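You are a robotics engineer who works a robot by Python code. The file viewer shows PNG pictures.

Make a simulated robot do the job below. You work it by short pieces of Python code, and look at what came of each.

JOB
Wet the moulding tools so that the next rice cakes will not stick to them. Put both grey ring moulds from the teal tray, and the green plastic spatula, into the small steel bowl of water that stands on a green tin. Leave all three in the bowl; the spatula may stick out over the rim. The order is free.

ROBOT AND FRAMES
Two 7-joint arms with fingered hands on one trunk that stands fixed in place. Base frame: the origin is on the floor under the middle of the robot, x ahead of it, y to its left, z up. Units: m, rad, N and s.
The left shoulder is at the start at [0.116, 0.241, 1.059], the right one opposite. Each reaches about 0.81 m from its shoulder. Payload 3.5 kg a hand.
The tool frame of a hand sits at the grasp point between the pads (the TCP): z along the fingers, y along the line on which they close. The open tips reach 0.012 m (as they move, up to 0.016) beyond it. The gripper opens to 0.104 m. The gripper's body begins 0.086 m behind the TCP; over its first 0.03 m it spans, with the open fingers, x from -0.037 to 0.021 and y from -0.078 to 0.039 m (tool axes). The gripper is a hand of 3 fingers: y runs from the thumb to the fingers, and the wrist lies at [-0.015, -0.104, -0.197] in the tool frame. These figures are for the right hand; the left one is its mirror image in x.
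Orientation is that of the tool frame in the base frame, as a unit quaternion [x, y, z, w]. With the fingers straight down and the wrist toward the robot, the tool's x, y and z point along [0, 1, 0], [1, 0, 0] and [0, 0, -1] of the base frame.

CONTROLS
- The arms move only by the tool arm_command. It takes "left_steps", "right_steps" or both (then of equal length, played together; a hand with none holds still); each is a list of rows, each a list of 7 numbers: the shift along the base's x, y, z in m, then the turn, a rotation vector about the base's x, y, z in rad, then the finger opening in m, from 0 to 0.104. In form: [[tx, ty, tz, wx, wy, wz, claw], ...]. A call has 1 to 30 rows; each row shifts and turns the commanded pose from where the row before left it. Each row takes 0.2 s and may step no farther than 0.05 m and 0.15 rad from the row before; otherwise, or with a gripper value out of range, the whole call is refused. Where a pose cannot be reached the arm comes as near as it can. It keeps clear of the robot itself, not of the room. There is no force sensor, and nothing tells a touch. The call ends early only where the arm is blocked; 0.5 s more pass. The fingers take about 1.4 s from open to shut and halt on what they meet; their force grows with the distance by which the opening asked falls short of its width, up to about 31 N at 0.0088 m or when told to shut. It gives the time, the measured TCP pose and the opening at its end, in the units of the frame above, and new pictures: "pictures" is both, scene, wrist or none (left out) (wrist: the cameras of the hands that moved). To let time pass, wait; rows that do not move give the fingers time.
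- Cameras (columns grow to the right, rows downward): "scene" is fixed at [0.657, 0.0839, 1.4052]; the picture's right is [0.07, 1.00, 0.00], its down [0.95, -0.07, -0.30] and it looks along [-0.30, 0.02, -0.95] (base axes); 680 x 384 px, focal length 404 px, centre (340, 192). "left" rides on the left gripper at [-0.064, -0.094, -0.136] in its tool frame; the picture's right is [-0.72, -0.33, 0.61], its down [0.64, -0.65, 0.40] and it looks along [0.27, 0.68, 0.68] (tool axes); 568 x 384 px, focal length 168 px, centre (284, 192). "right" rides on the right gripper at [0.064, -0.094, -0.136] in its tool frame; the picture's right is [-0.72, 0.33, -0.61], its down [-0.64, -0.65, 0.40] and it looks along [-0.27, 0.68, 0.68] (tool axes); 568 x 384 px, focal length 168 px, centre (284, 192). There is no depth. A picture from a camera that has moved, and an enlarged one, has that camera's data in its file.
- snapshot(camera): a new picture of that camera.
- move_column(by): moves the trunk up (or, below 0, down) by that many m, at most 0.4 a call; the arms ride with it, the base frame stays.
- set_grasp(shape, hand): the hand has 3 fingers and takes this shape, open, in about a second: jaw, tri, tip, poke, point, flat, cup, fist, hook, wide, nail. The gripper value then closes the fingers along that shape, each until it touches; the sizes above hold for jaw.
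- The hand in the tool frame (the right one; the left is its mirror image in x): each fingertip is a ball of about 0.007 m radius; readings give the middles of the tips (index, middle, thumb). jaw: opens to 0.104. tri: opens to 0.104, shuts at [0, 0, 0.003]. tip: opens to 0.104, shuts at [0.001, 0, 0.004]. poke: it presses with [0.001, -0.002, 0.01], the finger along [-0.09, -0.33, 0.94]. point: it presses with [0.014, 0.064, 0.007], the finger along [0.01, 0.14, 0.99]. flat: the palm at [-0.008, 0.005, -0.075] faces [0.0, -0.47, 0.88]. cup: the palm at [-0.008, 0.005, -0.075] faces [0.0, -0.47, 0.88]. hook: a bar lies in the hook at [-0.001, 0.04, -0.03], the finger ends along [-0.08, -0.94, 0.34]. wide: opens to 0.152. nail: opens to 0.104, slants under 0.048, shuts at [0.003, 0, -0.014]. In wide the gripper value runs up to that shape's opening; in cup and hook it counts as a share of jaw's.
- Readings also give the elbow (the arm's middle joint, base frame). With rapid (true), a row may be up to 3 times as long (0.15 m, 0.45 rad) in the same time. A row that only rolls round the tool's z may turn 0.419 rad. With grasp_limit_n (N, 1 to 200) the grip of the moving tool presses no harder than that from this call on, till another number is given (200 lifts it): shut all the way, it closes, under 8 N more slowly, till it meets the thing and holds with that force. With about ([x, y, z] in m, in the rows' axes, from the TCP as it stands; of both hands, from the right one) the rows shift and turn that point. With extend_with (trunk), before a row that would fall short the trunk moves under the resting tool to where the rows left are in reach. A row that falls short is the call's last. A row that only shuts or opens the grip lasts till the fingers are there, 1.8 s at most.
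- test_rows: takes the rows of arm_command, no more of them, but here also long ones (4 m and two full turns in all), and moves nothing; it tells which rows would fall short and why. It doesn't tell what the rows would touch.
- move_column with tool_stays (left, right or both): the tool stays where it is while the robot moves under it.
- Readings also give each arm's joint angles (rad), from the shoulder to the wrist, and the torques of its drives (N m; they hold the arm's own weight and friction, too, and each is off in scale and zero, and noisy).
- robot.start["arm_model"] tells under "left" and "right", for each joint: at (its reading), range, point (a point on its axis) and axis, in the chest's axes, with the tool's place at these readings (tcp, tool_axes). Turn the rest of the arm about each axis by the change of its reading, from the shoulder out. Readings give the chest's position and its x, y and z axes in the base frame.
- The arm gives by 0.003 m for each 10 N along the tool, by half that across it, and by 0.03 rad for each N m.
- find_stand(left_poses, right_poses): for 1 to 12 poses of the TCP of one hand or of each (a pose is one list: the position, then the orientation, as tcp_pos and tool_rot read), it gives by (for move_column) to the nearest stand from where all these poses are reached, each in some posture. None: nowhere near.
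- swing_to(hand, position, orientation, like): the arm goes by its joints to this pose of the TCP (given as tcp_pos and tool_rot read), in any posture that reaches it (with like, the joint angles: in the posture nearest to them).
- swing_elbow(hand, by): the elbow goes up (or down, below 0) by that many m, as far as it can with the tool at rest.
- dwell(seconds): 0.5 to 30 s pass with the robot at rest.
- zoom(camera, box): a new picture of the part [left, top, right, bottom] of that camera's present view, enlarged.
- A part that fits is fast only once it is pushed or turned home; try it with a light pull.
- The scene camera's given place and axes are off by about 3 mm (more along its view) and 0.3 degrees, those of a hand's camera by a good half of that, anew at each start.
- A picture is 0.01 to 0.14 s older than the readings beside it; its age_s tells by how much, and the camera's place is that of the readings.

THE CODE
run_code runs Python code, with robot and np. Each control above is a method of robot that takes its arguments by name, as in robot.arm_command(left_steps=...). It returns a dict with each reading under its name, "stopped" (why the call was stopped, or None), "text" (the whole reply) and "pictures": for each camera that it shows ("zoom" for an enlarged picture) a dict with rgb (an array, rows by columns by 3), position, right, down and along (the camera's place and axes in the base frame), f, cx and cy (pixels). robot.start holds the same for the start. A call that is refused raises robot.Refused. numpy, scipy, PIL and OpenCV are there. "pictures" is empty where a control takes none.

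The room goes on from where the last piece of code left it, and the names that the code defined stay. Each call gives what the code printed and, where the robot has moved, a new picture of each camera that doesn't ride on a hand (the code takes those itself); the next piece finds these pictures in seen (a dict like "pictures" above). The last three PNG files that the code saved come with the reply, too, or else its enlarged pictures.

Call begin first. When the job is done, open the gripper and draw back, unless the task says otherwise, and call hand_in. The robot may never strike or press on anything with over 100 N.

Request:
begin()

```text
The code runs in /workdir/runs/start0.
time: 0.0
left_tcp_pos: [0.417, 0.3348, 0.7907]
left_tool_rot: [0.708, 0.706, -0.001, 0.0]
left_opening: 0.1033
left_shape: jaw
left_fingertips: [[-0.0062, 0.0585, 0.003], [0.0103, 0.0594, 0.0039], [0.0, -0.0588, 0.0015]]
left_joint angles: [0.038, 0.782, 0.284, 2.506, 0.705, -1.573, 0.466]
left_joint torques: [3.53, 6.14, 3.04, 2.87, -0.21, 0.6, 0.02]
left_elbow: [0.0969, 0.4588, 0.8515]
right_tcp_pos: [0.5561, -0.1105, 0.7896]
right_tool_rot: [0.707, 0.707, -0.001, 0.0]
right_opening: 0.1037
right_shape: jaw
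right_fingertips: [[0.0063, 0.0581, 0.0028], [-0.0109, 0.0588, 0.0038], [0.0003, -0.0593, 0.0023]]
right_joint angles: [1.23, 0.543, -1.103, 1.997, 0.522, -1.637, 1.145]
right_joint torques: [11.18, -0.02, 4.89, 1.84, -0.47, 0.29, 0.02]
right_elbow: [0.3441, -0.3742, 0.9128]
trunk travel left (down, up): [-0.159, 0.595]
chest position: [0.0978, 0.0001, 1.0653]
chest axes: [[0.9635, -0.0002, -0.2676], [0.0002, 1.0, 0.0], [0.2676, -0.0001, 0.9635]]
at 0 s; pictures: scene
```

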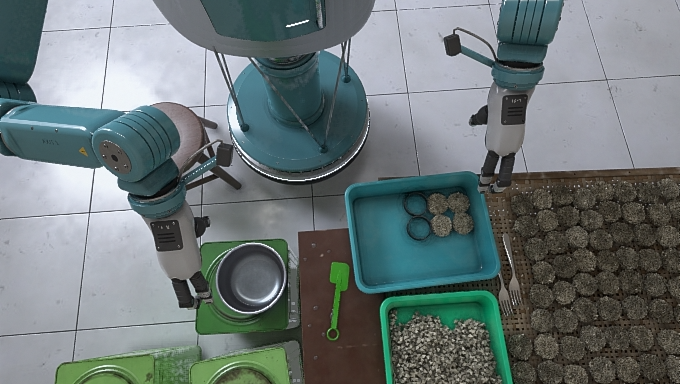

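```python
import numpy as np, cv2
from PIL import Image
print(robot.start.keys())
print(robot.start["arm_model"])
z=robot.zoom(camera="scene", box=[380,170,500,270])
print(z.keys(), z['pictures']['zoom']['rgb'].shape, {k:v for k,v in z['pictures']['zoom'].items() if k!='rgb'})
Image.fromarray(z['pictures']['zoom']['rgb']).save('z1.png')
z2=robot.zoom(camera="scene", box=[190,220,380,350])
Image.fromarray(z2['pictures']['zoom']['rgb']).save('z2.png')
l=robot.snapshot(camera="left"); r=robot.snapshot(camera="right")
print(l['pictures'].keys())
Image.fromarray(np.vstack([l['pictures']['left']['rgb'],r['pictures']['right']['rgb']])).save('w.png')
```

```text
dict_keys(['stopped', 'text', 'time', 'left_tcp_pos', 'left_tool_rot', 'left_opening', 'left_shape', 'left_fingertips', 'left_joint angles', 'left_joint torques', 'left_elbow', 'right_tcp_pos', 'right_tool_rot', 'right_opening', 'right_shape', 'right_fingertips', 'right_joint angles', 'right_joint torques', 'right_elbow', 'trunk travel left (down, up)', 'chest position', 'chest axes', 'pictures', 'arm_model'])
{'left': {'at': [0.0391, 0.78173, 0.28362, 2.50612, 0.70441, -1.57219, 0.46548], 'range': [[-1.15192, 2.96706], [-0.40143, 2.56563], [-2.56563, 2.56563], [0.03491, 2.51327], [-2.86234, 2.86234], [-2.00713, 2.00713], [-3.00197, 3.00197]], 'point': [[0.02, 0.1735, 0.0], [0.02, 0.2405, 0.0], [0.0225, 0.3043, -0.0642], [0.0557, 0.4587, -0.2071], [0.1265, 0.4353, -0.1506], [0.2292, 0.3503, -0.0161], [0.2729, 0.3503, -0.0496]], 'axis': [[0.0, -1.0, 0.0], [0.9992, 0.0, 0.0391], [-0.0278, -0.7045, 0.7092], [0.3062, -0.6813, -0.6649], [-0.5424, 0.4491, -0.71], [-0.2733, -0.8935, -0.3563], [-0.7936, 0.0001, 0.6084]], 'slides': [False, False, False, False, False, False, False], 'tcp': [0.3826, 0.3352, -0.1782], 'tool_axes':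 [[0.0003, 1.0, 0.0001], [0.9635, -0.0003, 0.2677], [0.2677, 0.0, -0.9635]]}, 'right': {'at': [1.23098, 0.54245, -1.10218, 1.99753, 0.52185, -1.6366, 1.14563], 'range': [[-1.15192, 2.96706], [-0.40143, 2.56563], [-2.56563, 2.56563], [0.03491, 2.51327], [-2.86234, 2.86234], [-2.00713, 2.00713], [-3.00197, 3.00197]], 'point': [[0.02, -0.1735, 0.0], [0.02, -0.2405, 0.0], [0.0931, -0.2872, -0.0258], [0.2803, -0.3743, -0.0783], [0.3261, -0.2977, -0.0499], [0.3636, -0.1255, 0.0194], [0.4072, -0.1255, -0.0141]], 'axis': [[0.0, -1.0, 0.0], [-0.3334, 0.0, -0.9428], [0.8075, -0.5162, -0.2855], [0.0776, -0.3868, 0.9189], [0.1982, 0.9093, 0.366], [0.5543, -0.4119, 0.7232], [0.7936, -0.0003, -0.6085]], 'slides': [False, False, False, False, False, False, False], 'tcp': [0.517, -0.1105, -0.1427], 'tool_axes': [[-0.0002, 1.0, -0.0007], [0.9635, 0.0003, 0.2676], [0.2676, -0.0006, -0.9635]]}}
dict_keys(['stopped', 'text', '3.84 times; it has an f, cx and cy of its own', 'pictures']) (384, 680, 3) {'position': array([0.657 , 0.0839, 1.4052]), 'right': array([0.0741, 0.9972, 0.    ]), 'down': array([ 0.9515, -0.0707, -0.2993]), 'along': array([-0.2985,  0.0222, -0.9542]), 'f': 1549.9, 'cx': -44.0, 'cy': 84.5, 'age_s': 0.041}
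dict_keys(['left'])
at 0 s; pictures: z1.png, z2.png, w.png
```

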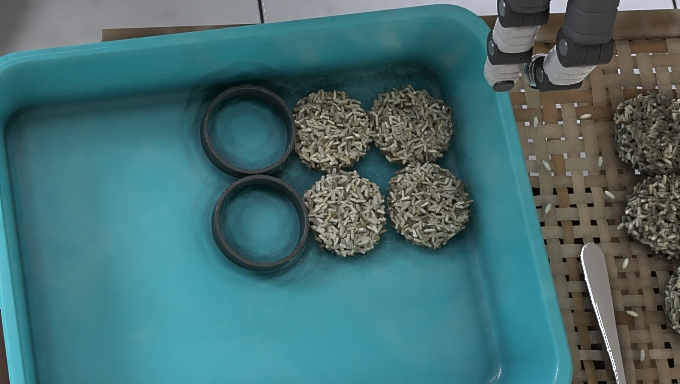

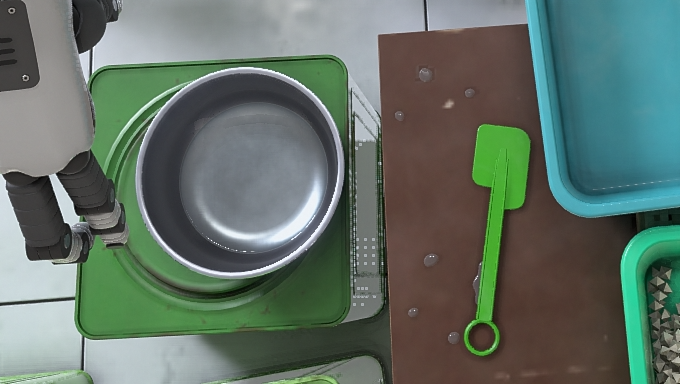

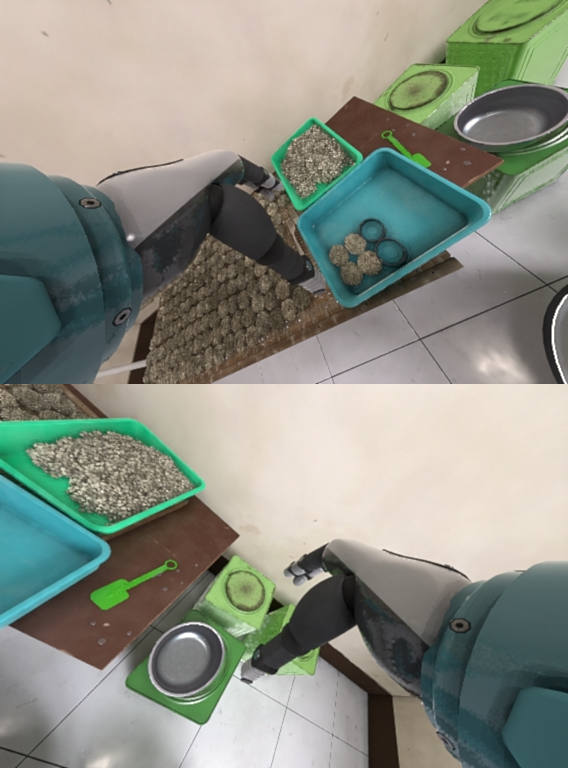

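```python
from scipy.spatial.transform import Rotation as R
def ray(p,u,v):
    d=np.array(p['along'])+np.array(p['right'])*(u-p['cx'])/p['f']+np.array(p['down'])*(v-p['cy'])/p['f']
    return np.array(p['position']),d/np.linalg.norm(d)
def tri(*obs):
    A=np.zeros((3,3));b=np.zeros(3);rs=[]
    for p,u,v in obs:
        o,d=ray(p,u,v);M=np.eye(3)-np.outer(d,d);A+=M;b+=M@o;rs.append((o,M))
    x=np.linalg.solve(A,b)
    return x.round(4),[round(float(np.linalg.norm(M@(x-o))),4) for o,M in rs]
def onz(p,u,v,z):
    o,d=ray(p,u,v);return o+d*(z-o[2])/d[2]
def proj(p,x):
    d=np.array(x)-p['position'];w=d@p['along']
    return np.stack([p['cx']+p['f']*(d@p['right'])/w,p['cy']+p['f']*(d@p['down'])/w],-1)
def save(p,n): Image.fromarray(p['rgb'] if isinstance(p,dict) else p).save(n)
def zoom(cam,box,n=None):
    p=robot.zoom(camera=cam,box=[int(b) for b in box])['pictures']['zoom']
    if n: save(p,n)
    return p
Z1=z['pictures']['zoom'];Z2=z2['pictures']['zoom']
L0=l['pictures']['left'];R0=r['pictures']['right'];S0=robot.start['pictures']['scene']
Z3=zoom('left',[310,195,440,295],'z3.png')
Z4=zoom('right',[70,160,260,350],'z4.png')
Z5=zoom('left',[370,70,568,200],'z5.png')
for p in (Z3,Z4,Z5): print({k:v for k,v in p.items() if k!='rgb'},p['rgb'].shape)
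```

```text
{'position': array([0.3251, 0.2711, 0.9266]), 'right': array([-0.3265, -0.7189, -0.6138]), 'down': array([-0.653 ,  0.641 , -0.4034]), 'along': array([ 0.6834,  0.2691, -0.6786]), 'f': 644.2, 'cx': -65.4, 'cy': -11.5, 'age_s': 0.031} (384, 568, 3)
{'position': array([ 0.4625, -0.0473,  0.9251]), 'right': array([ 0.3264, -0.7189,  0.6137]), 'down': array([-0.6526, -0.6411, -0.4038]), 'along': array([ 0.6837, -0.2687, -0.6784]), 'f': 339.0, 'cx': 524.5, 'cy': 64.7, 'age_s': 0.051} (384, 568, 3)
{'position': array([0.3251, 0.2711, 0.9266]), 'right': array([-0.3265, -0.7189, -0.6138]), 'down': array([-0.653 ,  0.641 , -0.4034]), 'along': array([ 0.6834,  0.2691, -0.6786]), 'f': 481.2, 'cx': -246.7, 'cy': 355.5, 'age_s': 0.031} (384, 568, 3)
at 0 s; pictures: z3.png, z4.png, z5.png
```

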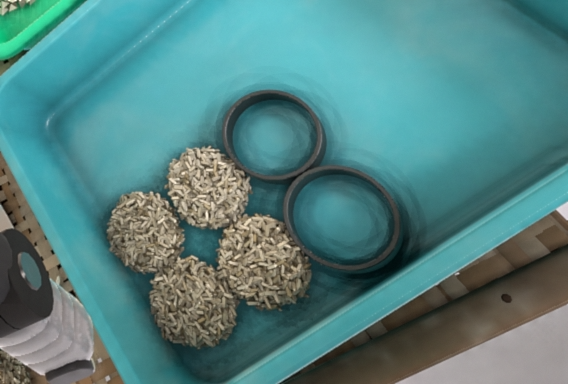

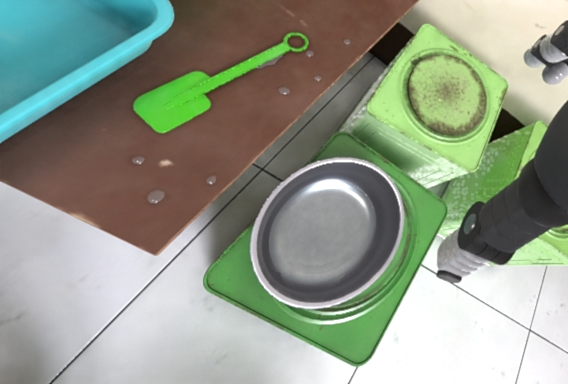

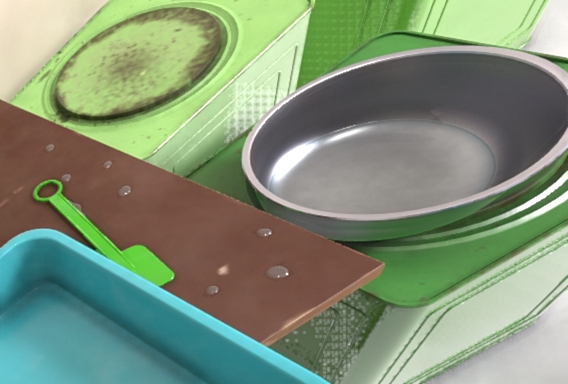

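```python
print('ringA(near)',tri((Z1,248.5,130.5),(Z3,342,218)))
print('ringB(far)',tri((Z1,260,222.5),(Z3,274,134)))
print('board corner',tri((Z2,379,35),(Z4,157,254),(Z5,383,264)))
print('spat ring',tri((Z2,481.5,337),(Z4,295.5,41.5),(Z5,47.5,189)))
print('drop',tri((Z2,424.5,74),(Z4,156,197),(Z5,277,272)))
print('drop',tri((Z2,431,259),(Z4,284,90),(Z5,125,190)))
print('mark',tri((Z2,449,104),(Z4,166,163),(Z5,223,270)))
print('blade corner',tri((Z2,480,126),(Z4,161,133),(Z5,174,277)))
from scipy.optimize import least_squares
def fitcircle(obs,x0):
    def res(q):
        out=[]
        for p,pts in obs:
            for u,v in pts:
                x=onz(p,u,v,q[2]);out.append(np.hypot(*(x[:2]-q[:2]))-q[3])
        return out
    s=least_squares(res,x0);return s.x.round(4),np.round(s.fun,4)
print('bowl outer rim',fitcircle([(Z2,[(136,175),(344,170),(243,67),(240,279)]),(Z4,[(251,245),(407,212),(345,157),(316,308)]),(Z5,[(242,165),(480,46),(360,221)])],[0.5,-0.1,0.45,0.08]))
print('bowl water/bottom',fitcircle([(Z2,[(179,178),(328,175),(254,101),(254,253)]),(Z4,[(270,240),(376,215),(332,177),(312,284)]),(Z5,[(271,175),(390,120),(497,165)])],[0.5,-0.1,0.45,0.08]))
print('tin corner',tri((Z2,345,60),(Z4,204,282),(Z5,415,305)))
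```

```text
ringA(near) (array([0.4132, 0.2847, 0.4862]), [0.0021, 0.0021])
ringB(far) (array([0.4709, 0.2836, 0.4867]), [0.0017, 0.0017])
board corner (array([ 0.4524, -0.0005,  0.4491]), [0.002, 0.0007, 0.0027])
spat ring (array([0.6886, 0.0676, 0.4553]), [0.0019, 0.0019, 0.0025])
drop (array([0.4871, 0.0358, 0.4507]), [0.0026, 0.0012, 0.0035])
drop (array([0.6301, 0.0326, 0.4525]), [0.0019, 0.0008, 0.0023])
mark (array([0.5125, 0.0535, 0.4509]), [0.002, 0.0011, 0.003])
blade corner (array([0.5314, 0.0774, 0.4516]), [0.0021, 0.0014, 0.0029])
bowl outer rim (array([ 0.5471, -0.1249,  0.4003,  0.087 ]), array([-0.0002, -0.0018,  0.0009, -0.0022,  0.0005,  0.0023, -0.    ,
       -0.0009,  0.0022, -0.0009,  0.0001]))
bowl water/bottom (array([ 0.5472, -0.1227,  0.3463,  0.0651]), array([ 0.0025, -0.0029,  0.0023, -0.0021, -0.0007, -0.0004,  0.0032,
        0.0003,  0.0019, -0.0021, -0.002 ]))
tin corner (array([ 0.4462, -0.0457,  0.3306]), [0.0015, 0.0017, 0.0009])
at 0 s; pictures: none, as the robot has not moved
```

```python
R0m=R.from_matrix(np.array([[0,1,0],[1,0,0],[0,0,-1.]]).T)
def ori(yaw=0,tilt=(0,0,0)):
    return R.from_rotvec(np.radians(tilt))*R.from_euler('z',yaw,degrees=True)*R0m
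def pose(p,o): return list(map(float,p))+list(map(float,o.as_quat()))
for yaw in (0,-30,-60,-90):
    res=robot.find_stand(left_poses=[pose([0.547,-0.124,0.35],ori(yaw)),pose([0.44,0.285,0.475],ori(0))])
    print('L',yaw,res['text'])
for yaw in (0,45,90):
    res=robot.find_stand(right_poses=[pose([0.547,-0.124,0.35],ori(yaw)),pose([0.64,0.07,0.45],ori(90))])
    print('R',yaw,res['text'])
Z6=zoom('scene',[335,160,515,305],'z6.png')
Z7=zoom('left',[285,135,505,320],'z7.png')
Z8=zoom('scene',[205,232,300,325],'z8.png')
```

```text
L 0 by: None
L -30 by: None
L -60 by: None
L -90 by: None
R 0 by: None
R 45 by: None
R 90 by: None
at 0 s; pictures: scene, z6.png, z7.png, z8.png
```

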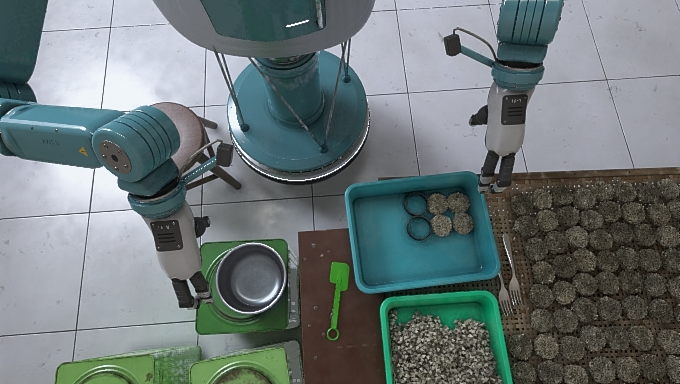

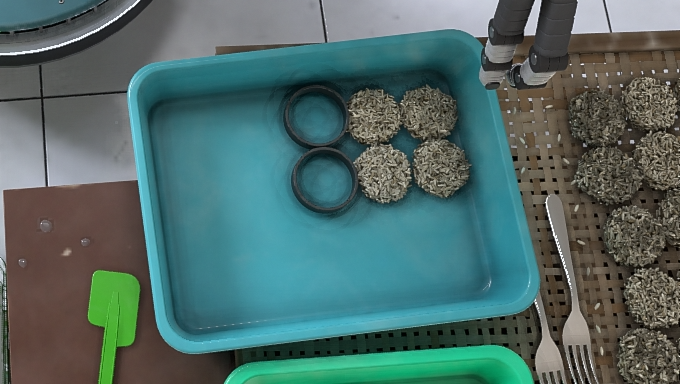

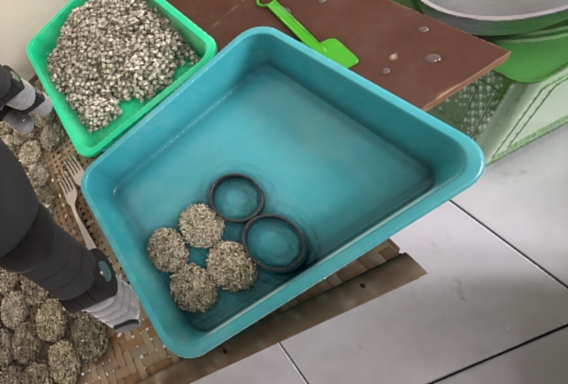

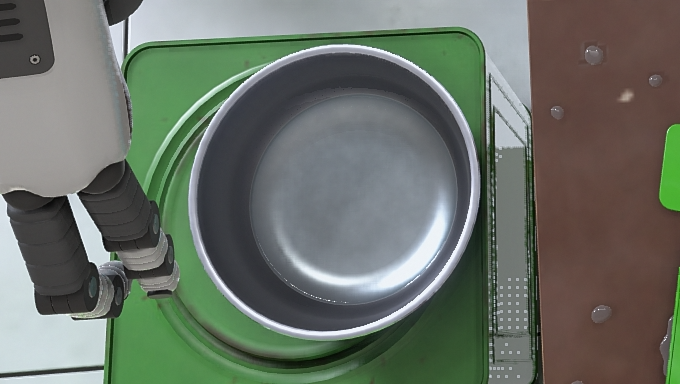

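```python
print('tray corners',tri((Z6,135,72),(Z7,484,160)),tri((Z6,168,344),(Z7,262,27)),tri((Z6,533,305),(Z7,84,175)),tri((Z6,474,34),(Z7,186,357)))
def fs(hand,p,o):
    return robot.find_stand(**{hand+'_poses':[pose(p,o)]})['text']
for hand in ('left','right'):
    for nm,p in (('ring',[0.47,0.285,0.475]),('spat',[0.64,0.07,0.45]),('bowl.35',[0.547,-0.124,0.35]),('bowl.40',[0.547,-0.124,0.40])):
        print(hand,nm,[(yaw,fs(hand,p,ori(yaw))) for yaw in (-90,-45,0,45,90)])
```

```text
tray corners (array([0.3764, 0.1247, 0.533 ]), [0.0033, 0.0033]) (array([0.6029, 0.1313, 0.5298]), [0.001, 0.001]) (array([0.5942, 0.4239, 0.5354]), [0.0004, 0.0004]) (array([0.362 , 0.4161, 0.5348]), [0.0015, 0.0015])
left ring [(-90, 'by: -0.1'), (-45, 'by: -0.1'), (0, 'by: 0.0'), (45, 'by: -0.1'), (90, 'by: -0.1')]
left spat [(-90, 'by: None'), (-45, 'by: -0.1'), (0, 'by: -0.1'), (45, 'by: None'), (90, 'by: None')]
left bowl.35 [(-90, 'by: None'), (-45, 'by: None'), (0, 'by: None'), (45, 'by: None'), (90, 'by: None')]
left bowl.40 [(-90, 'by: None'), (-45, 'by: None'), (0, 'by: None'), (45, 'by: None'), (90, 'by: None')]
right ring [(-90, 'by: None'), (-45, 'by: None'), (0, 'by: None'), (45, 'by: None'), (90, 'by: None')]
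right spat [(-90, 'by: None'), (-45, 'by: None'), (0, 'by: None'), (45, 'by: None'), (90, 'by: None')]
right bowl.35 [(-90, 'by: None'), (-45, 'by: -0.1'), (0, 'by: -0.1'), (45, 'by: -0.1'), (90, 'by: None')]
right bowl.40 [(-90, 'by: None'), (-45, 'by: -0.1'), (0, 'by: -0.1'), (45, 'by: -0.1'), (90, 'by: -0.1')]
at 0 s; pictures: scene
```

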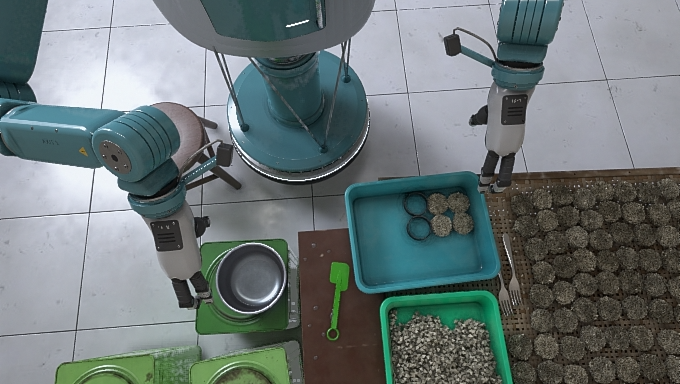

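```python
st=robot.move_column(by=-0.159)
print(st['text'])
```

```text
time: 2.5
left_tcp_pos: [0.4239, 0.3349, 0.57]
left_tool_rot: [0.703, 0.703, -0.076, -0.077]
left_opening: 0.1033
left_shape: jaw
left_fingertips: [[-0.0062, 0.0585, 0.003], [0.0103, 0.0594, 0.0039], [0.0, -0.0588, 0.0015]]
left_joint angles: [0.037, 0.792, 0.288, 2.512, 0.709, -1.569, 0.475]
left_joint torques: [1.36, 5.17, 2.7, 3.05, -0.23, 0.54, -0.05]
left_elbow: [0.1195, 0.4612, 0.6996]
right_tcp_pos: [0.5559, -0.1109, 0.6308]
right_tool_rot: [0.706, 0.708, 0.0, 0.0]
right_opening: 0.1037
right_shape: jaw
right_fingertips: [[0.0063, 0.0581, 0.0028], [-0.0109, 0.0588, 0.0038], [0.0003, -0.0593, 0.0023]]
right_joint angles: [1.023, 0.346, -0.731, 2.281, 0.188, -1.95, 0.852]
right_joint torques: [8.03, 0.01, 2.42, 2.73, -0.36, 0.53, 0.04]
right_elbow: [0.3524, -0.3219, 0.6555]
trunk travel left (down, up): [0.0, 0.754]
chest position: [0.171, 0.0006, 0.9062]
chest axes: [[0.8807, 0.0, -0.4737], [0.0, 1.0, 0.0], [0.4737, 0.0, 0.8807]]
at 2 s; pictures: scene
```

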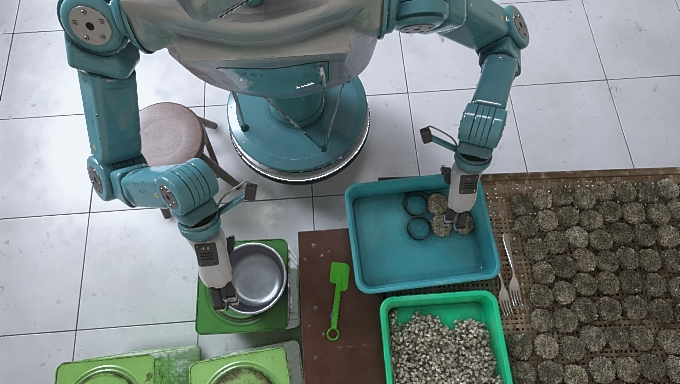

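```python
AM=robot.start['arm_model']
def chest(st): return np.array(st['chest position']),np.array(st['chest axes']).T
def fk(hand,q,ch,full=False):
    m=AM[hand];Rm=np.eye(3);t=np.zeros(3);pts=[]
    for i in range(7):
        a=np.array(m['axis'][i]);a/=np.linalg.norm(a);p=np.array(m['point'][i])
        pts.append(Rm@p+t)
        K=np.array([[0,-a[2],a[1]],[a[2],0,-a[0]],[-a[1],a[0],0]]);th=q[i]-m['at'][i]
        Ri=np.eye(3)+np.sin(th)*K+(1-np.cos(th))*K@K
        t=t+Rm@(p-Ri@p);Rm=Rm@Ri
    P=ch[0]+ch[1]@(Rm@np.array(m['tcp'])+t);O=ch[1]@Rm@np.array(m['tool_axes']).T
    if full: return P,O,[ch[0]+ch[1]@x for x in pts]
    return P,O
CH=chest(st)
for h in ('left','right'):
    P,O=fk(h,st[h+'_joint angles'],CH);print(P.round(4),st[h+'_tcp_pos'],R.from_matrix(O).as_quat().round(3))
def ik(hand,p,o,q0=None,ch=None,n=4,mar=0.03):
    ch=ch or CH
    rg=np.array(AM[hand]['range']);lo=rg[:,0]+mar;hi=rg[:,1]-mar
    Om=o.as_matrix();best=None
    rng=np.random.default_rng(0)
    for k in range(n):
        x0=np.clip(q0 if (q0 is not None and k==0) else (np.array(st[hand+'_joint angles'])+rng.normal(0,0.6 if k else 0,7)),lo+1e-4,hi-1e-4)
        def f(q):
            P,O=fk(hand,q,ch);return np.r_[P-p,0.15*R.from_matrix(O@Om.T).as_rotvec(),1e-4*(q-x0)]
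        s=least_squares(f,x0,bounds=(lo,hi),max_nfev=60);e=np.linalg.norm(s.fun[:6])
        if best is None or e<best[0]: best=(e,s.x)
        if e<3e-4: break
    return round(best[0],4),best[1].round(2)
for hand in ('left','right'):
    for nm,p in (('ringB',[0.495,0.285,0.475]),('spat',[0.64,0.07,0.45]),('bowl.35',[0.547,-0.11,0.35])):
        print(hand,nm)
        for yaw in (-90,-60,-30,0,30,60,90):
            print('  ',yaw,*ik(hand,np.array(p),ori(yaw),n=2))
```

```text
[0.4243 0.336  0.5707] [0.4239, 0.3349, 0.57] [ 0.703  0.703 -0.076 -0.077]
[ 0.5566 -0.1099  0.6313] [0.5559, -0.1109, 0.6308] [ 0.707  0.707  0.002 -0.   ]
left ringB
   -90 0.0 [ 0.65  0.91 -0.41  1.74  1.51 -1.29 -1.3 ]
   -60 0.0 [ 0.34  0.79 -0.1   1.94  1.21 -1.15 -0.81]
   -30 0.0 [ 0.18  0.72 -0.05  2.12  0.76 -1.02 -0.16]
   0 0.0 [ 0.15  0.54 -0.09  2.23  0.23 -1.17  0.42]
   30 0.0 [ 0.23  0.4  -0.22  2.23 -0.19 -1.47  0.91]
   60 0.0 [ 0.36  0.21 -0.28  2.13 -0.48 -1.77  1.23]
   90 0.0 [ 0.49 -0.02 -0.19  1.95 -0.73 -1.98  1.47]
left spat
   -90 0.0 [ 1.21  0.21 -0.72  1.03  1.18 -1.26 -1.22]
   -60 0.0 [ 1.    0.25 -0.63  1.36  0.82 -1.1  -0.58]
   -30 0.0 [ 0.91  0.25 -0.69  1.54  0.36 -1.07  0.16]
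   0 0.0 [ 1.01  0.26 -0.95  1.55  0.05 -1.27  0.96]
   30 0.0 [ 0.96  0.02 -0.82  1.4  -0.27 -1.54  1.3 ]
   60 0.0 [ 0.96 -0.3  -0.5   1.1  -0.66 -1.66  1.57]
   90 0.0 [ 1.29 -0.36 -0.59  0.56 -0.33 -1.79  2.18]
left bowl.35
   -90 0.0 [ 1.2  -0.15 -1.25  0.65  1.32 -0.74 -1.09]
   -60 0.0 [ 1.05 -0.04 -1.22  1.    0.57 -0.65 -0.06]
   -30 0.0 [ 0.82 -0.17 -0.95  1.07 -0.16 -0.81  0.55]
   0 0.0 [ 0.79 -0.34 -0.91  0.9  -0.57 -1.02  1.18]
   30 0.0138 [ 1.13 -0.37 -1.57  0.7   0.05 -1.31  1.98]
   60 0.0406 [ 1.18 -0.37 -1.57  0.71  0.27 -1.43  2.38]
   90 0.0607 [ 1.25 -0.37 -1.57  0.67  0.58 -1.47  2.78]
right ringB
   -90 0.1258 [ 1.39 -0.37 -1.55  1.1   0.78 -1.49  2.97]
   -60 0.11 [ 1.31 -0.37 -1.57  1.17  0.42 -1.5   2.52]
   -30 0.0844 [ 1.23 -0.37 -1.57  1.18  0.14 -1.41  2.05]
   0 0.055 [ 1.21 -0.37 -1.57  1.16  0.05 -1.25  1.62]
   30 0.0286 [ 1.26 -0.37 -1.57  1.11  0.17 -1.04  1.16]
   60 0.0139 [ 1.35 -0.37 -1.57  1.02  0.54 -0.8   0.53]
   90 0.0193 [ 1.42 -0.37 -1.57  0.89  1.15 -0.67 -0.35]
right spat
   -90 0.046 [ 1.54 -0.37 -1.57  0.6   0.78 -1.59  2.61]
   -60 0.0219 [ 1.48 -0.37 -1.57  0.65  0.52 -1.54  2.21]
   -30 0.0 [ 1.34 -0.3  -1.33  0.81  0.11 -1.46  1.72]
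   0 0.0 [ 1.25 -0.09 -1.27  1.14  0.08 -1.26  1.24]
   30 0.0 [ 1.14 -0.01 -1.03  1.23  0.24 -1.01  0.5 ]
   60 0.0 [ 1.17 -0.02 -0.89  1.09  0.7  -0.95 -0.34]
   90 0.0 [ 1.37 -0.12 -0.91  0.66  1.19 -1.06 -1.15]
right bowl.35
   -90 0.0 [ 0.85 -0.23 -0.57  0.94 -0.51 -1.74  2.19]
   -60 0.0 [ 0.8   0.03 -0.91  1.26 -0.35 -1.65  1.91]
   -30 0.0 [ 0.76  0.23 -1.02  1.48 -0.3  -1.4   1.57]
   0 0.0 [ 0.71  0.38 -0.98  1.59 -0.18 -1.05  1.11]
   30 0.0 [ 0.72  0.47 -0.9   1.58  0.24 -0.75  0.4 ]
   60 0.0 [ 0.74  0.43 -0.73  1.44  0.86 -0.81 -0.63]
   90 0.0 [ 0.94  0.39 -0.83  1.19  1.25 -1.03 -1.3 ]
at 2 s; pictures: none, as the robot has not moved
```

```python
GR={'left':0.104,'right':0.104}
def cur(hand): return np.array(st[hand+'_tcp_pos']),R.from_quat(st[hand+'_tool_rot'])
def rows_to(hand,p=None,o=None,g=None,dp=0.03,dr=0.1,start=None,nmin=1):
    p0,o0=start or cur(hand)
    p=p0 if p is None else np.array(p,float);o=o0 if o is None else o
    g=GR[hand] if g is None else g
    d=p-p0;w=(o*o0.inv()).as_rotvec()
    n=max(nmin,int(np.ceil(np.linalg.norm(d)/dp)),int(np.ceil(np.linalg.norm(w)/dr)))
    return [list(map(float,np.r_[d/n,w/n,g])) for _ in range(n)]
def show(hand):
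    p,o=cur(hand);M=o.as_matrix()
    print(hand,'t',st['time'],'p',p,'y',M[:,1].round(3),'z',M[:,2].round(3),'open',st[hand+'_opening'],'stopped',st['stopped'],'q',st[hand+'_joint angles'],'elbow',st[hand+'_elbow'])
def send(hand,rows,**kw):
    global st
    for i in range(0,len(rows),30):
        st=robot.arm_command(**{hand+'_steps':rows[i:i+30]},**kw)
        if st['stopped']: print('STOPPED',st['text']);break
    GR[hand]=rows[-1][6]
    show(hand);return st
def move(hand,p=None,o=None,g=None,dp=0.03,dr=0.1,nmin=1,**kw):
    return send(hand,rows_to(hand,p,o,g,dp,dr,nmin=nmin),**kw)
def snap(cam,n=None):
    p=robot.snapshot(camera=cam)['pictures'][cam]
    if n: save(p,n)
    return p
def test(hand,way,start=None):
    rows=[];s=start or cur(hand)
    for p,o in way:
        rows+=rows_to(hand,p,o,start=s,dp=0.05,dr=0.15);s=(np.array(p,float),o)
    print(len(rows),robot.test_rows(**{hand+'_steps':rows[:30]})['text'])
test('left',[([0.50,0.31,0.60],ori(0))])
move('left',[0.47,0.32,0.60],None)
move('left',[0.50,0.29,0.58],ori(0))
L1=snap('left','l1.png');R1=snap('right','r1.png')
```

```text
2 every row is in reach
left fingertips at the last pose, as now bent (base frame): [[0.557, 0.304, 0.596], [0.558, 0.321, 0.595], [0.44, 0.311, 0.597]]
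left t 3.5 p [0.4696 0.3214 0.5998] y [ 0.976  0.    -0.218] z [-0.218  0.001 -0.976] open 0.1033 stopped None q [0.375, 0.859, 0.093, 2.436, 0.771, -1.702, 0.571] elbow [0.1946, 0.4723, 0.6967]
left t 4.6 p [0.4996 0.2903 0.579 ] y [ 1.    -0.     0.001] z [ 0.001  0.004 -1.   ] open 0.1039 stopped None q [0.314, 0.754, -0.037, 2.464, 0.452, -1.487, 0.583] elbow [0.1789, 0.446, 0.6732]
at 5 s; pictures: scene, l1.png, r1.png
```

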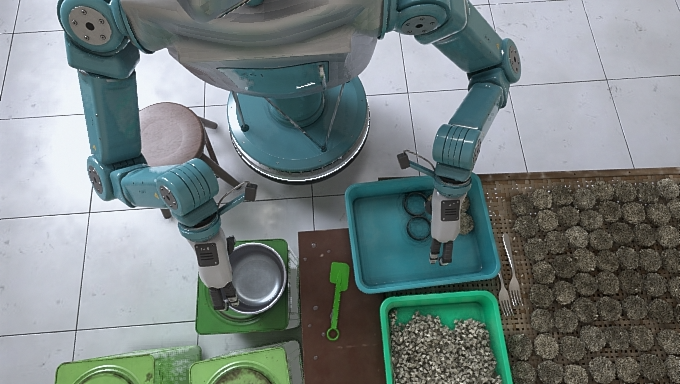

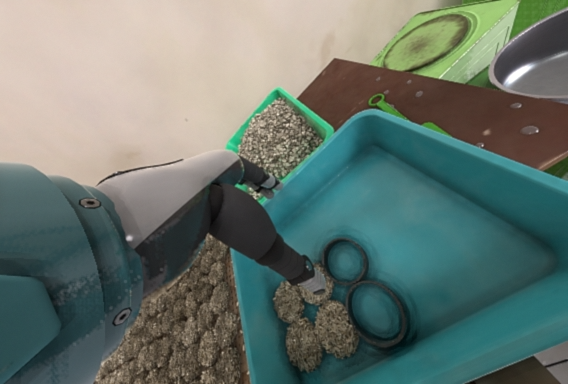

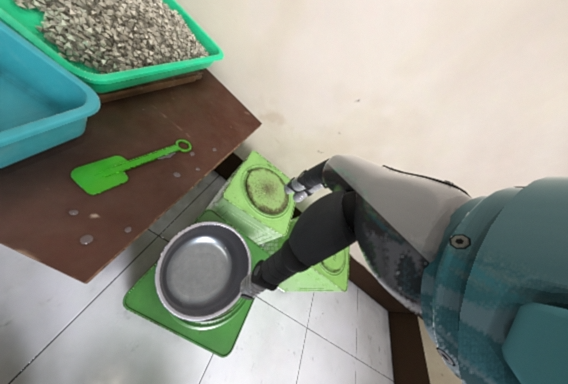

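```python
Z9=zoom('left',[280,225,440,365],'z9.png')
Z10=zoom('right',[130,205,280,335],'z10.png')
Z11=zoom('right',[60,120,205,210],'z11.png')
```

```text
at 5 s; pictures: z9.png, z10.png, z11.png
```

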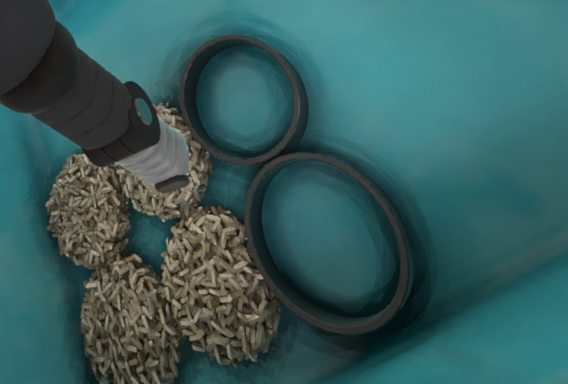

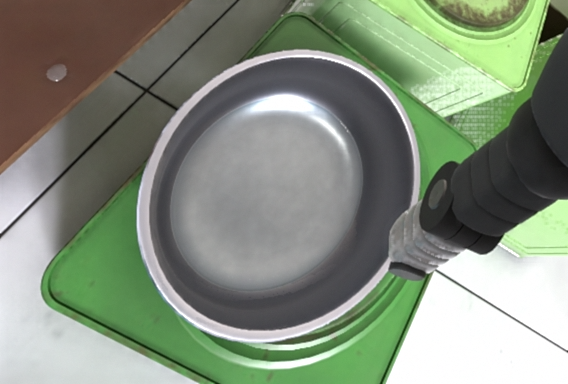

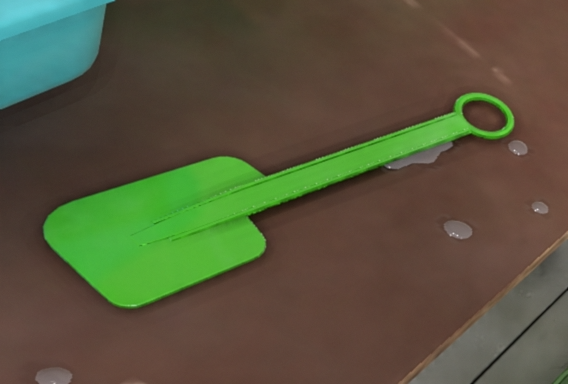

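```python
print('B top outer',fitcircle([(Z9,[(179,88),(232,35),(301,108),(251,165),(275,52),(195,135)]),(Z1,[(211,222),(309,222),(260,174),(260,271)]),(Z3,[(223,134),(325,138),(272,89),(276,180)])],[0.47,0.28,0.486,0.03]))
print('A top outer',fitcircle([(Z9,[(245,215),(303,153),(411,268),(352,334),(380,195),(275,290)]),(Z1,[(200,130),(296,130),(248,85),(248,177)]),(Z3,[(283,212),(401,222),(335,165),(350,270)])],[0.41,0.28,0.486,0.03]))
print('B top only wrist',fitcircle([(Z9,[(179,88),(232,35),(301,108),(251,165),(275,52),(195,135)]),(Z3,[(223,134),(325,138),(272,89),(276,180)])],[0.47,0.28,0.486,0.03]))
print('bowl rim outer',fitcircle([(Z10,[(138,215),(300,50),(420,185),(265,342),(190,92),(385,82)]),(Z8,[(189,200),(481,185),(340,44),(335,340)]),(Z5,[(242,165),(480,46),(360,221)])],[0.5,-0.1,0.4,0.08]))
print('bowl rim inner',fitcircle([(Z10,[(149,215),(300,56),(414,185),(265,330)]),(Z8,[(198,200),(473,185),(340,53),(335,331)])],[0.5,-0.1,0.4,0.08]))
print('water',fitcircle([(Z10,[(171,205),(285,92),(363,180),(255,295)]),(Z8,[(249,200),(458,195),(352,94),(352,304)]),(Z5,[(271,175),(390,120),(497,165)])],[0.5,-0.1,0.35,0.06]))
print('spat ring',tri((Z2,481.5,337),(Z4,295.5,41.5),(Z5,47.5,189),(Z11,484,115)))
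print('drop',tri((Z2,431,259),(Z4,284,90),(Z5,125,190),(Z11,457,229)))
for nm,a,b in (('blade c1',(479,126),(125,307)),('blade c2',(528,131),(45,225)),('blade c3',(474,182),(264,250)),('blade c4',(523,207),(228,157)),('neck-',(492,188),(248,216)),('neck+',(505,209),(266,175)),('hend-',(477,319),(471,134)),('hend+',(492,321),(457,112))):
    print(nm,onz(Z2,*a,0.452).round(4),onz(Z11,*b,0.452).round(4),tri((Z2,*a),(Z11,*b)))
```

```text
B top outer (array([0.4714, 0.2851, 0.4906, 0.0286]), array([ 0.0019, -0.0013, -0.0021, -0.0002, -0.003 ,  0.0003,  0.0048,
       -0.0032,  0.0014,  0.0014,  0.0007, -0.0004, -0.0008,  0.0002]))
A top outer (array([0.4146, 0.2855, 0.4906, 0.0284]), array([ 0.0015, -0.0011, -0.0018, -0.0003, -0.0025,  0.0006,  0.0052,
       -0.0032,  0.0016,  0.0008,  0.0012, -0.0013, -0.001 ,  0.0002]))
B top only wrist (array([0.4707, 0.2861, 0.4938, 0.0279]), array([ 0.0008, -0.0002, -0.0003, -0.0004, -0.0009, -0.001 ,  0.0002,
        0.0011,  0.0002,  0.0004]))
bowl rim outer (array([ 0.5459, -0.1231,  0.4019,  0.0865]), array([-0.0001, -0.001 , -0.001 , -0.0001,  0.0022, -0.0003,  0.0015,
       -0.0022, -0.0001, -0.0007,  0.0023,  0.    , -0.0005]))
bowl rim inner (array([ 0.5458, -0.1237,  0.4015,  0.081 ]), array([ 0.0009,  0.0006, -0.0009, -0.0005,  0.0011, -0.0009, -0.0002,
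       -0.0001]))
water (array([ 0.5466, -0.1228,  0.3451,  0.0653]), array([ 0.0002,  0.0021, -0.0014,  0.0022,  0.0025, -0.0028,  0.0003,
       -0.0019,  0.0024, -0.001 , -0.0025]))
spat ring (array([0.6884, 0.0677, 0.4539]), [0.002, 0.0012, 0.0032, 0.0021])
drop (array([0.6297, 0.0327, 0.4516]), [0.0019, 0.0002, 0.0027, 0.0018])
blade c1 [0.5307 0.0746 0.452 ] [0.5297 0.0773 0.452 ] (array([0.5301, 0.0754, 0.4546]), [0.0013, 0.0013])
blade c2 [0.5375 0.1131 0.452 ] [0.5378 0.1126 0.452 ] (array([0.5377, 0.1129, 0.4517]), [0.0003, 0.0003])
blade c3 [0.5739 0.0677 0.452 ] [0.5712 0.0692 0.452 ] (array([0.5728, 0.0688, 0.4503]), [0.0014, 0.0014])
blade c4 [0.5957 0.1045 0.452 ] [0.5929 0.1057 0.452 ] (array([0.5946, 0.1055, 0.4502]), [0.0014, 0.0014])
neck- [0.5795 0.0814 0.452 ] [0.5784 0.0829 0.452 ] (array([0.5789, 0.0821, 0.4523]), [0.0009, 0.0009])
neck+ [0.5962 0.0904 0.452 ] [0.5959 0.093  0.452 ] (array([0.5956, 0.0912, 0.4543]), [0.0011, 0.0011])
hend- [0.6755 0.0632 0.452 ] [0.6732 0.0641 0.452 ] (array([0.6751, 0.064 , 0.45  ]), [0.001, 0.001])
hend+ [0.6778 0.0744 0.452 ] [0.6782 0.0762 0.452 ] (array([0.6774, 0.075 , 0.4537]), [0.0007, 0.0007])
at 5 s; pictures: none, as the robot has not moved
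```

```python
test('right',[([0.52,-0.02,0.62],ori(85))])
move('right',[0.52,-0.02,0.62],ori(85))
move('left',None,None,g=0.03)
print(st['left_fingertips'])
R2=snap('right','r2.png')
print(proj(R2,st['left_tcp_pos']))
c=proj(R2,st['left_tcp_pos'])
Z12=zoom('right',[c[0]-75,max(0,c[1]-65),c[0]+75,max(0,c[1]-65)+110],'z12.png')
```

```text
10 every row is in reach
right fingertips at the last pose, as now bent (base frame): [[0.52, 0.039, 0.617], [0.537, 0.038, 0.616], [0.515, -0.078, 0.618]]
right t 8.0 p [ 0.5208 -0.0182  0.6202] y [0.086 0.996 0.   ] z [ 0.006 -0.    -1.   ] open 0.1037 stopped None q [1.204, 0.386, -0.806, 1.988, 1.117, -1.497, -0.34] elbow [0.3906, -0.337, 0.693]
left t 9.9 p [0.4998 0.2903 0.579 ] y [ 1.    -0.     0.003] z [ 0.003  0.003 -1.   ] open 0.0298 stopped None q [0.314, 0.754, -0.035, 2.464, 0.454, -1.487, 0.583] elbow [0.1789, 0.446, 0.6732]
[[-0.0056, 0.0217, 0.0041], [0.0099, 0.0221, 0.0043], [-0.0007, -0.0225, 0.0036]]
[298.03787885 116.53614103]
at 10 s; pictures: scene, r2.png, z12.png
```

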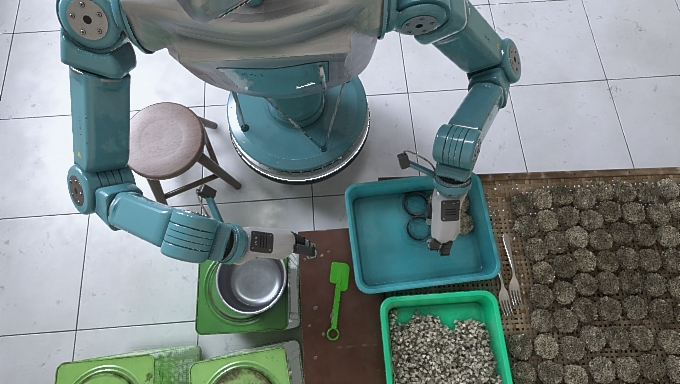

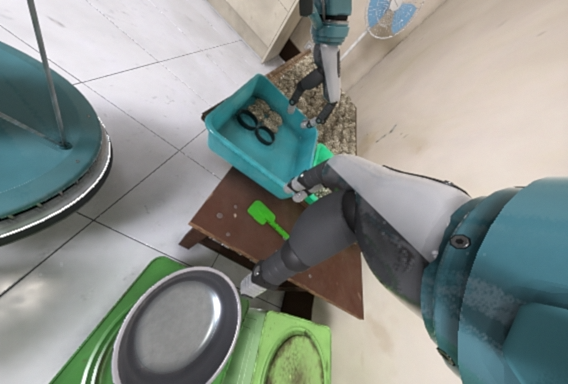

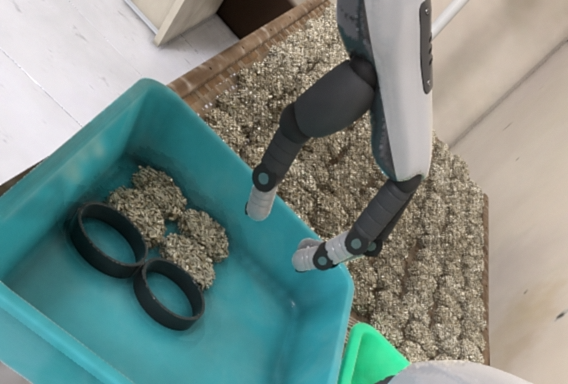

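```python
def ony(p,u,v,y):
    o,d=ray(p,u,v);return o+d*(y-o[1])/d[1]
P=np.array(st['left_tcp_pos'])
for nm,uv in (('idx tip',(302,261)),('idx DIP',(323,260)),('idx PIP',(355,243)),('mid PIP',(372,246)),('mid PIP back',(381,250)),('knuckle',(402,183)),('knuckle back',(424,180)),('th tip',(258,210)),('th IP',(264,178)),('th MCP',(293,120)),('th MCP back',(280,113))):
    print(nm,(ony(Z12,*uv,0.287)-P).round(3))
def overlay(p,curves,n,s=2):
    im=cv2.resize(p['rgb'],None,fx=s,fy=s,interpolation=cv2.INTER_CUBIC)
    for c,col in curves:
        for u,v in proj(p,c): cv2.circle(im,(int(round((u+0.5)*s)),int(round((v+0.5)*s))),1,col,-1)
    save(im,n)
def circ(x,y,z,r,n=48):
    a=np.linspace(0,2*np.pi,n,endpoint=False);return np.c_[x+r*np.cos(a),y+r*np.sin(a),np.full(n,z)]
Z13=zoom('right',[230,100,285,150])
cs=[(circ(0.471,0.285,0.489,0.0285),(255,0,0)),(circ(0.414,0.285,0.489,0.0285),(255,0,0)),(circ(0.471,0.285,0.467,0.0285),(255,255,0)),(circ(0.414,0.285,0.467,0.0285),(255,255,0))]
overlay(Z13,cs,'o1.png');overlay(Z9,cs,'o2.png');overlay(Z1,cs,'o3.png')
```

```text
idx tip [ 0.024 -0.003 -0.005]
idx DIP [ 0.033 -0.003  0.006]
idx PIP [ 0.039 -0.003  0.029]
mid PIP [ 0.048 -0.003  0.036]
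mid PIP back [ 0.054 -0.003  0.039]
knuckle [ 0.031 -0.003  0.074]
knuckle back [ 0.039 -0.003  0.084]
th tip [-0.021 -0.003 -0.002]
th IP [-0.032 -0.003  0.015]
th MCP [-0.04  -0.003  0.052]
th MCP back [-0.049 -0.003  0.049]
at 10 s; pictures: o1.png, o2.png, o3.png
```

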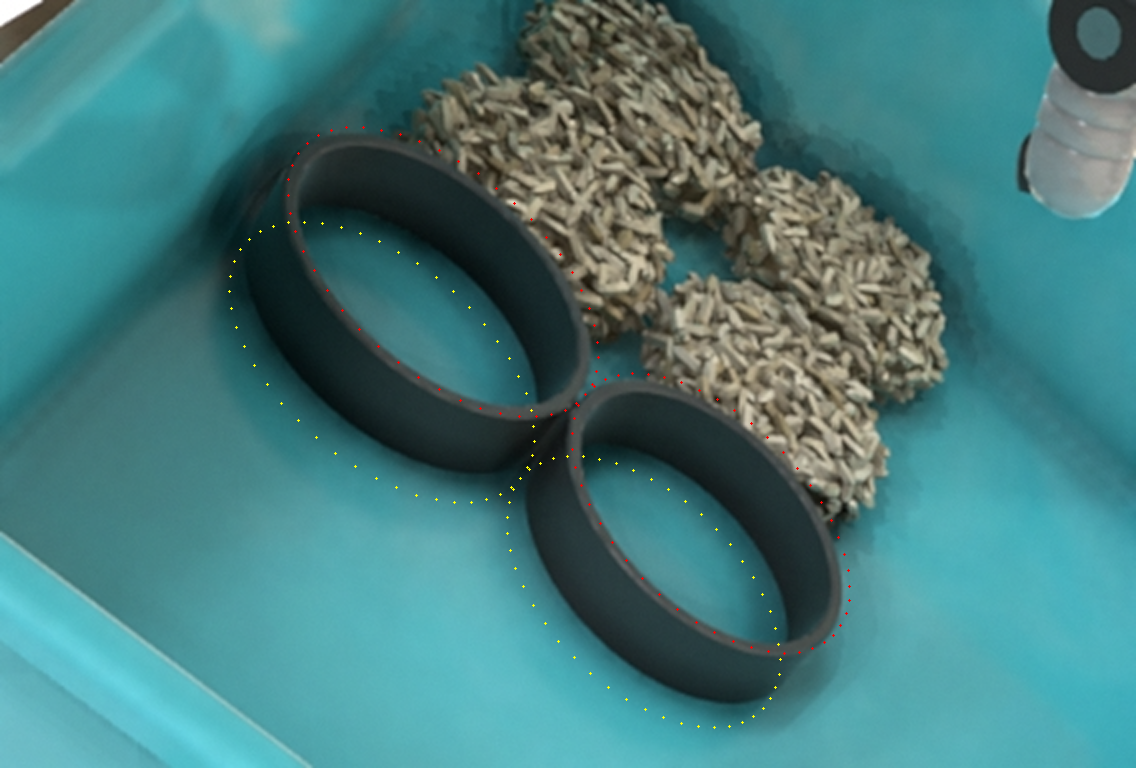

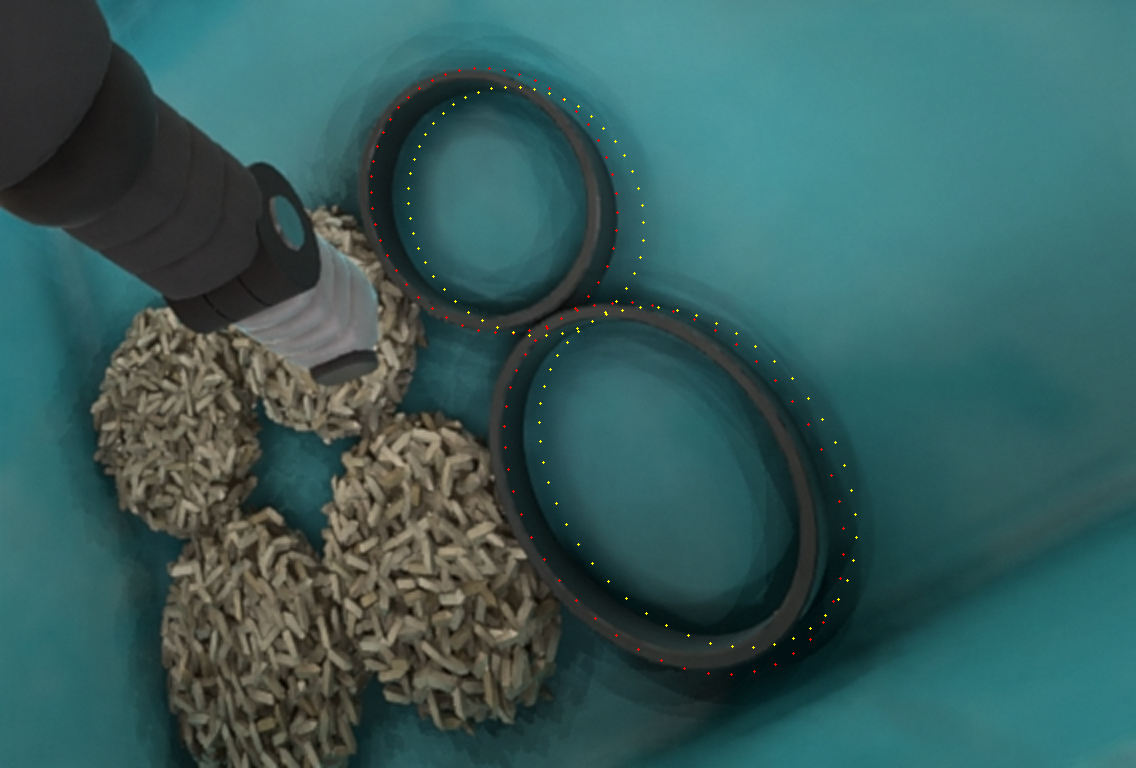

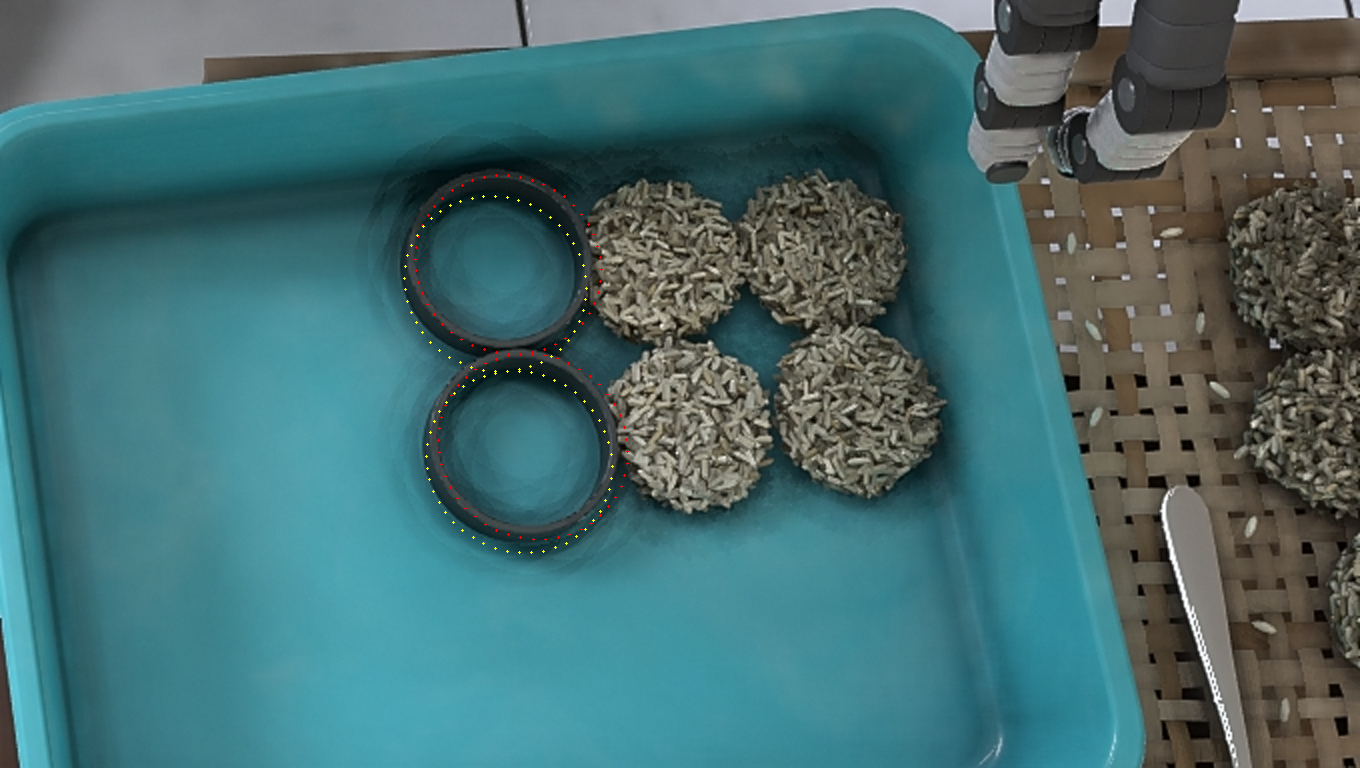

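```python
def ydir(yaw): return np.array([np.cos(np.radians(yaw)),np.sin(np.radians(yaw)),0])
B=np.array([0.471,0.286,0.487]);A=np.array([0.414,0.286,0.487])
gB=B+0.026*ydir(-45)
test('left',[(gB+[0,0,0.07],ori(-45)),(gB,ori(-45))])
move('left',gB+[0,0,0.07],ori(-45),g=0.026)
move('left',gB+[0,0,0.022],ori(-45),dp=0.02)
def tips(hand):
    p,o=cur(hand);return p+o.apply(np.array(st[hand+'_fingertips']))
print(tips('left').round(4))
Z14=zoom('left',[235,160,385,300]);Z15=zoom('right',[225,85,305,150])
cs=[(circ(0.471,0.286,0.489,0.0275),(255,0,0)),(circ(0.414,0.286,0.489,0.0275),(255,0,0)),(tips('left'),(255,255,0))]
overlay(Z14,cs,'o1.png');overlay(Z15,cs,'o2.png')
```

```text
8 every row is in reach
left fingertips at the last pose, as now bent (base frame): [[0.501, 0.246, 0.483], [0.513, 0.258, 0.483], [0.473, 0.282, 0.484]]
left t 12.0 p [0.4884 0.2658 0.5567] y [ 0.704 -0.71  -0.002] z [-0.004 -0.002 -1.   ] open 0.0262 stopped None q [0.311, 1.016, -0.091, 2.265, 1.08, -1.068, -0.185] elbow [0.1851, 0.4972, 0.7319]
left t 12.9 p [0.4896 0.2694 0.5096] y [ 0.712 -0.702 -0.001] z [-0.002 -0.001 -1.   ] open 0.0262 stopped None q [0.288, 0.949, -0.168, 2.159, 1.011, -0.983, -0.265] elbow [0.1804, 0.4831, 0.7134]
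[[0.5003 0.2513 0.506 ]
 [0.5114 0.2637 0.5054]
 [0.4749 0.2843 0.5068]]
at 13 s; pictures: scene, o1.png, o2.png
```

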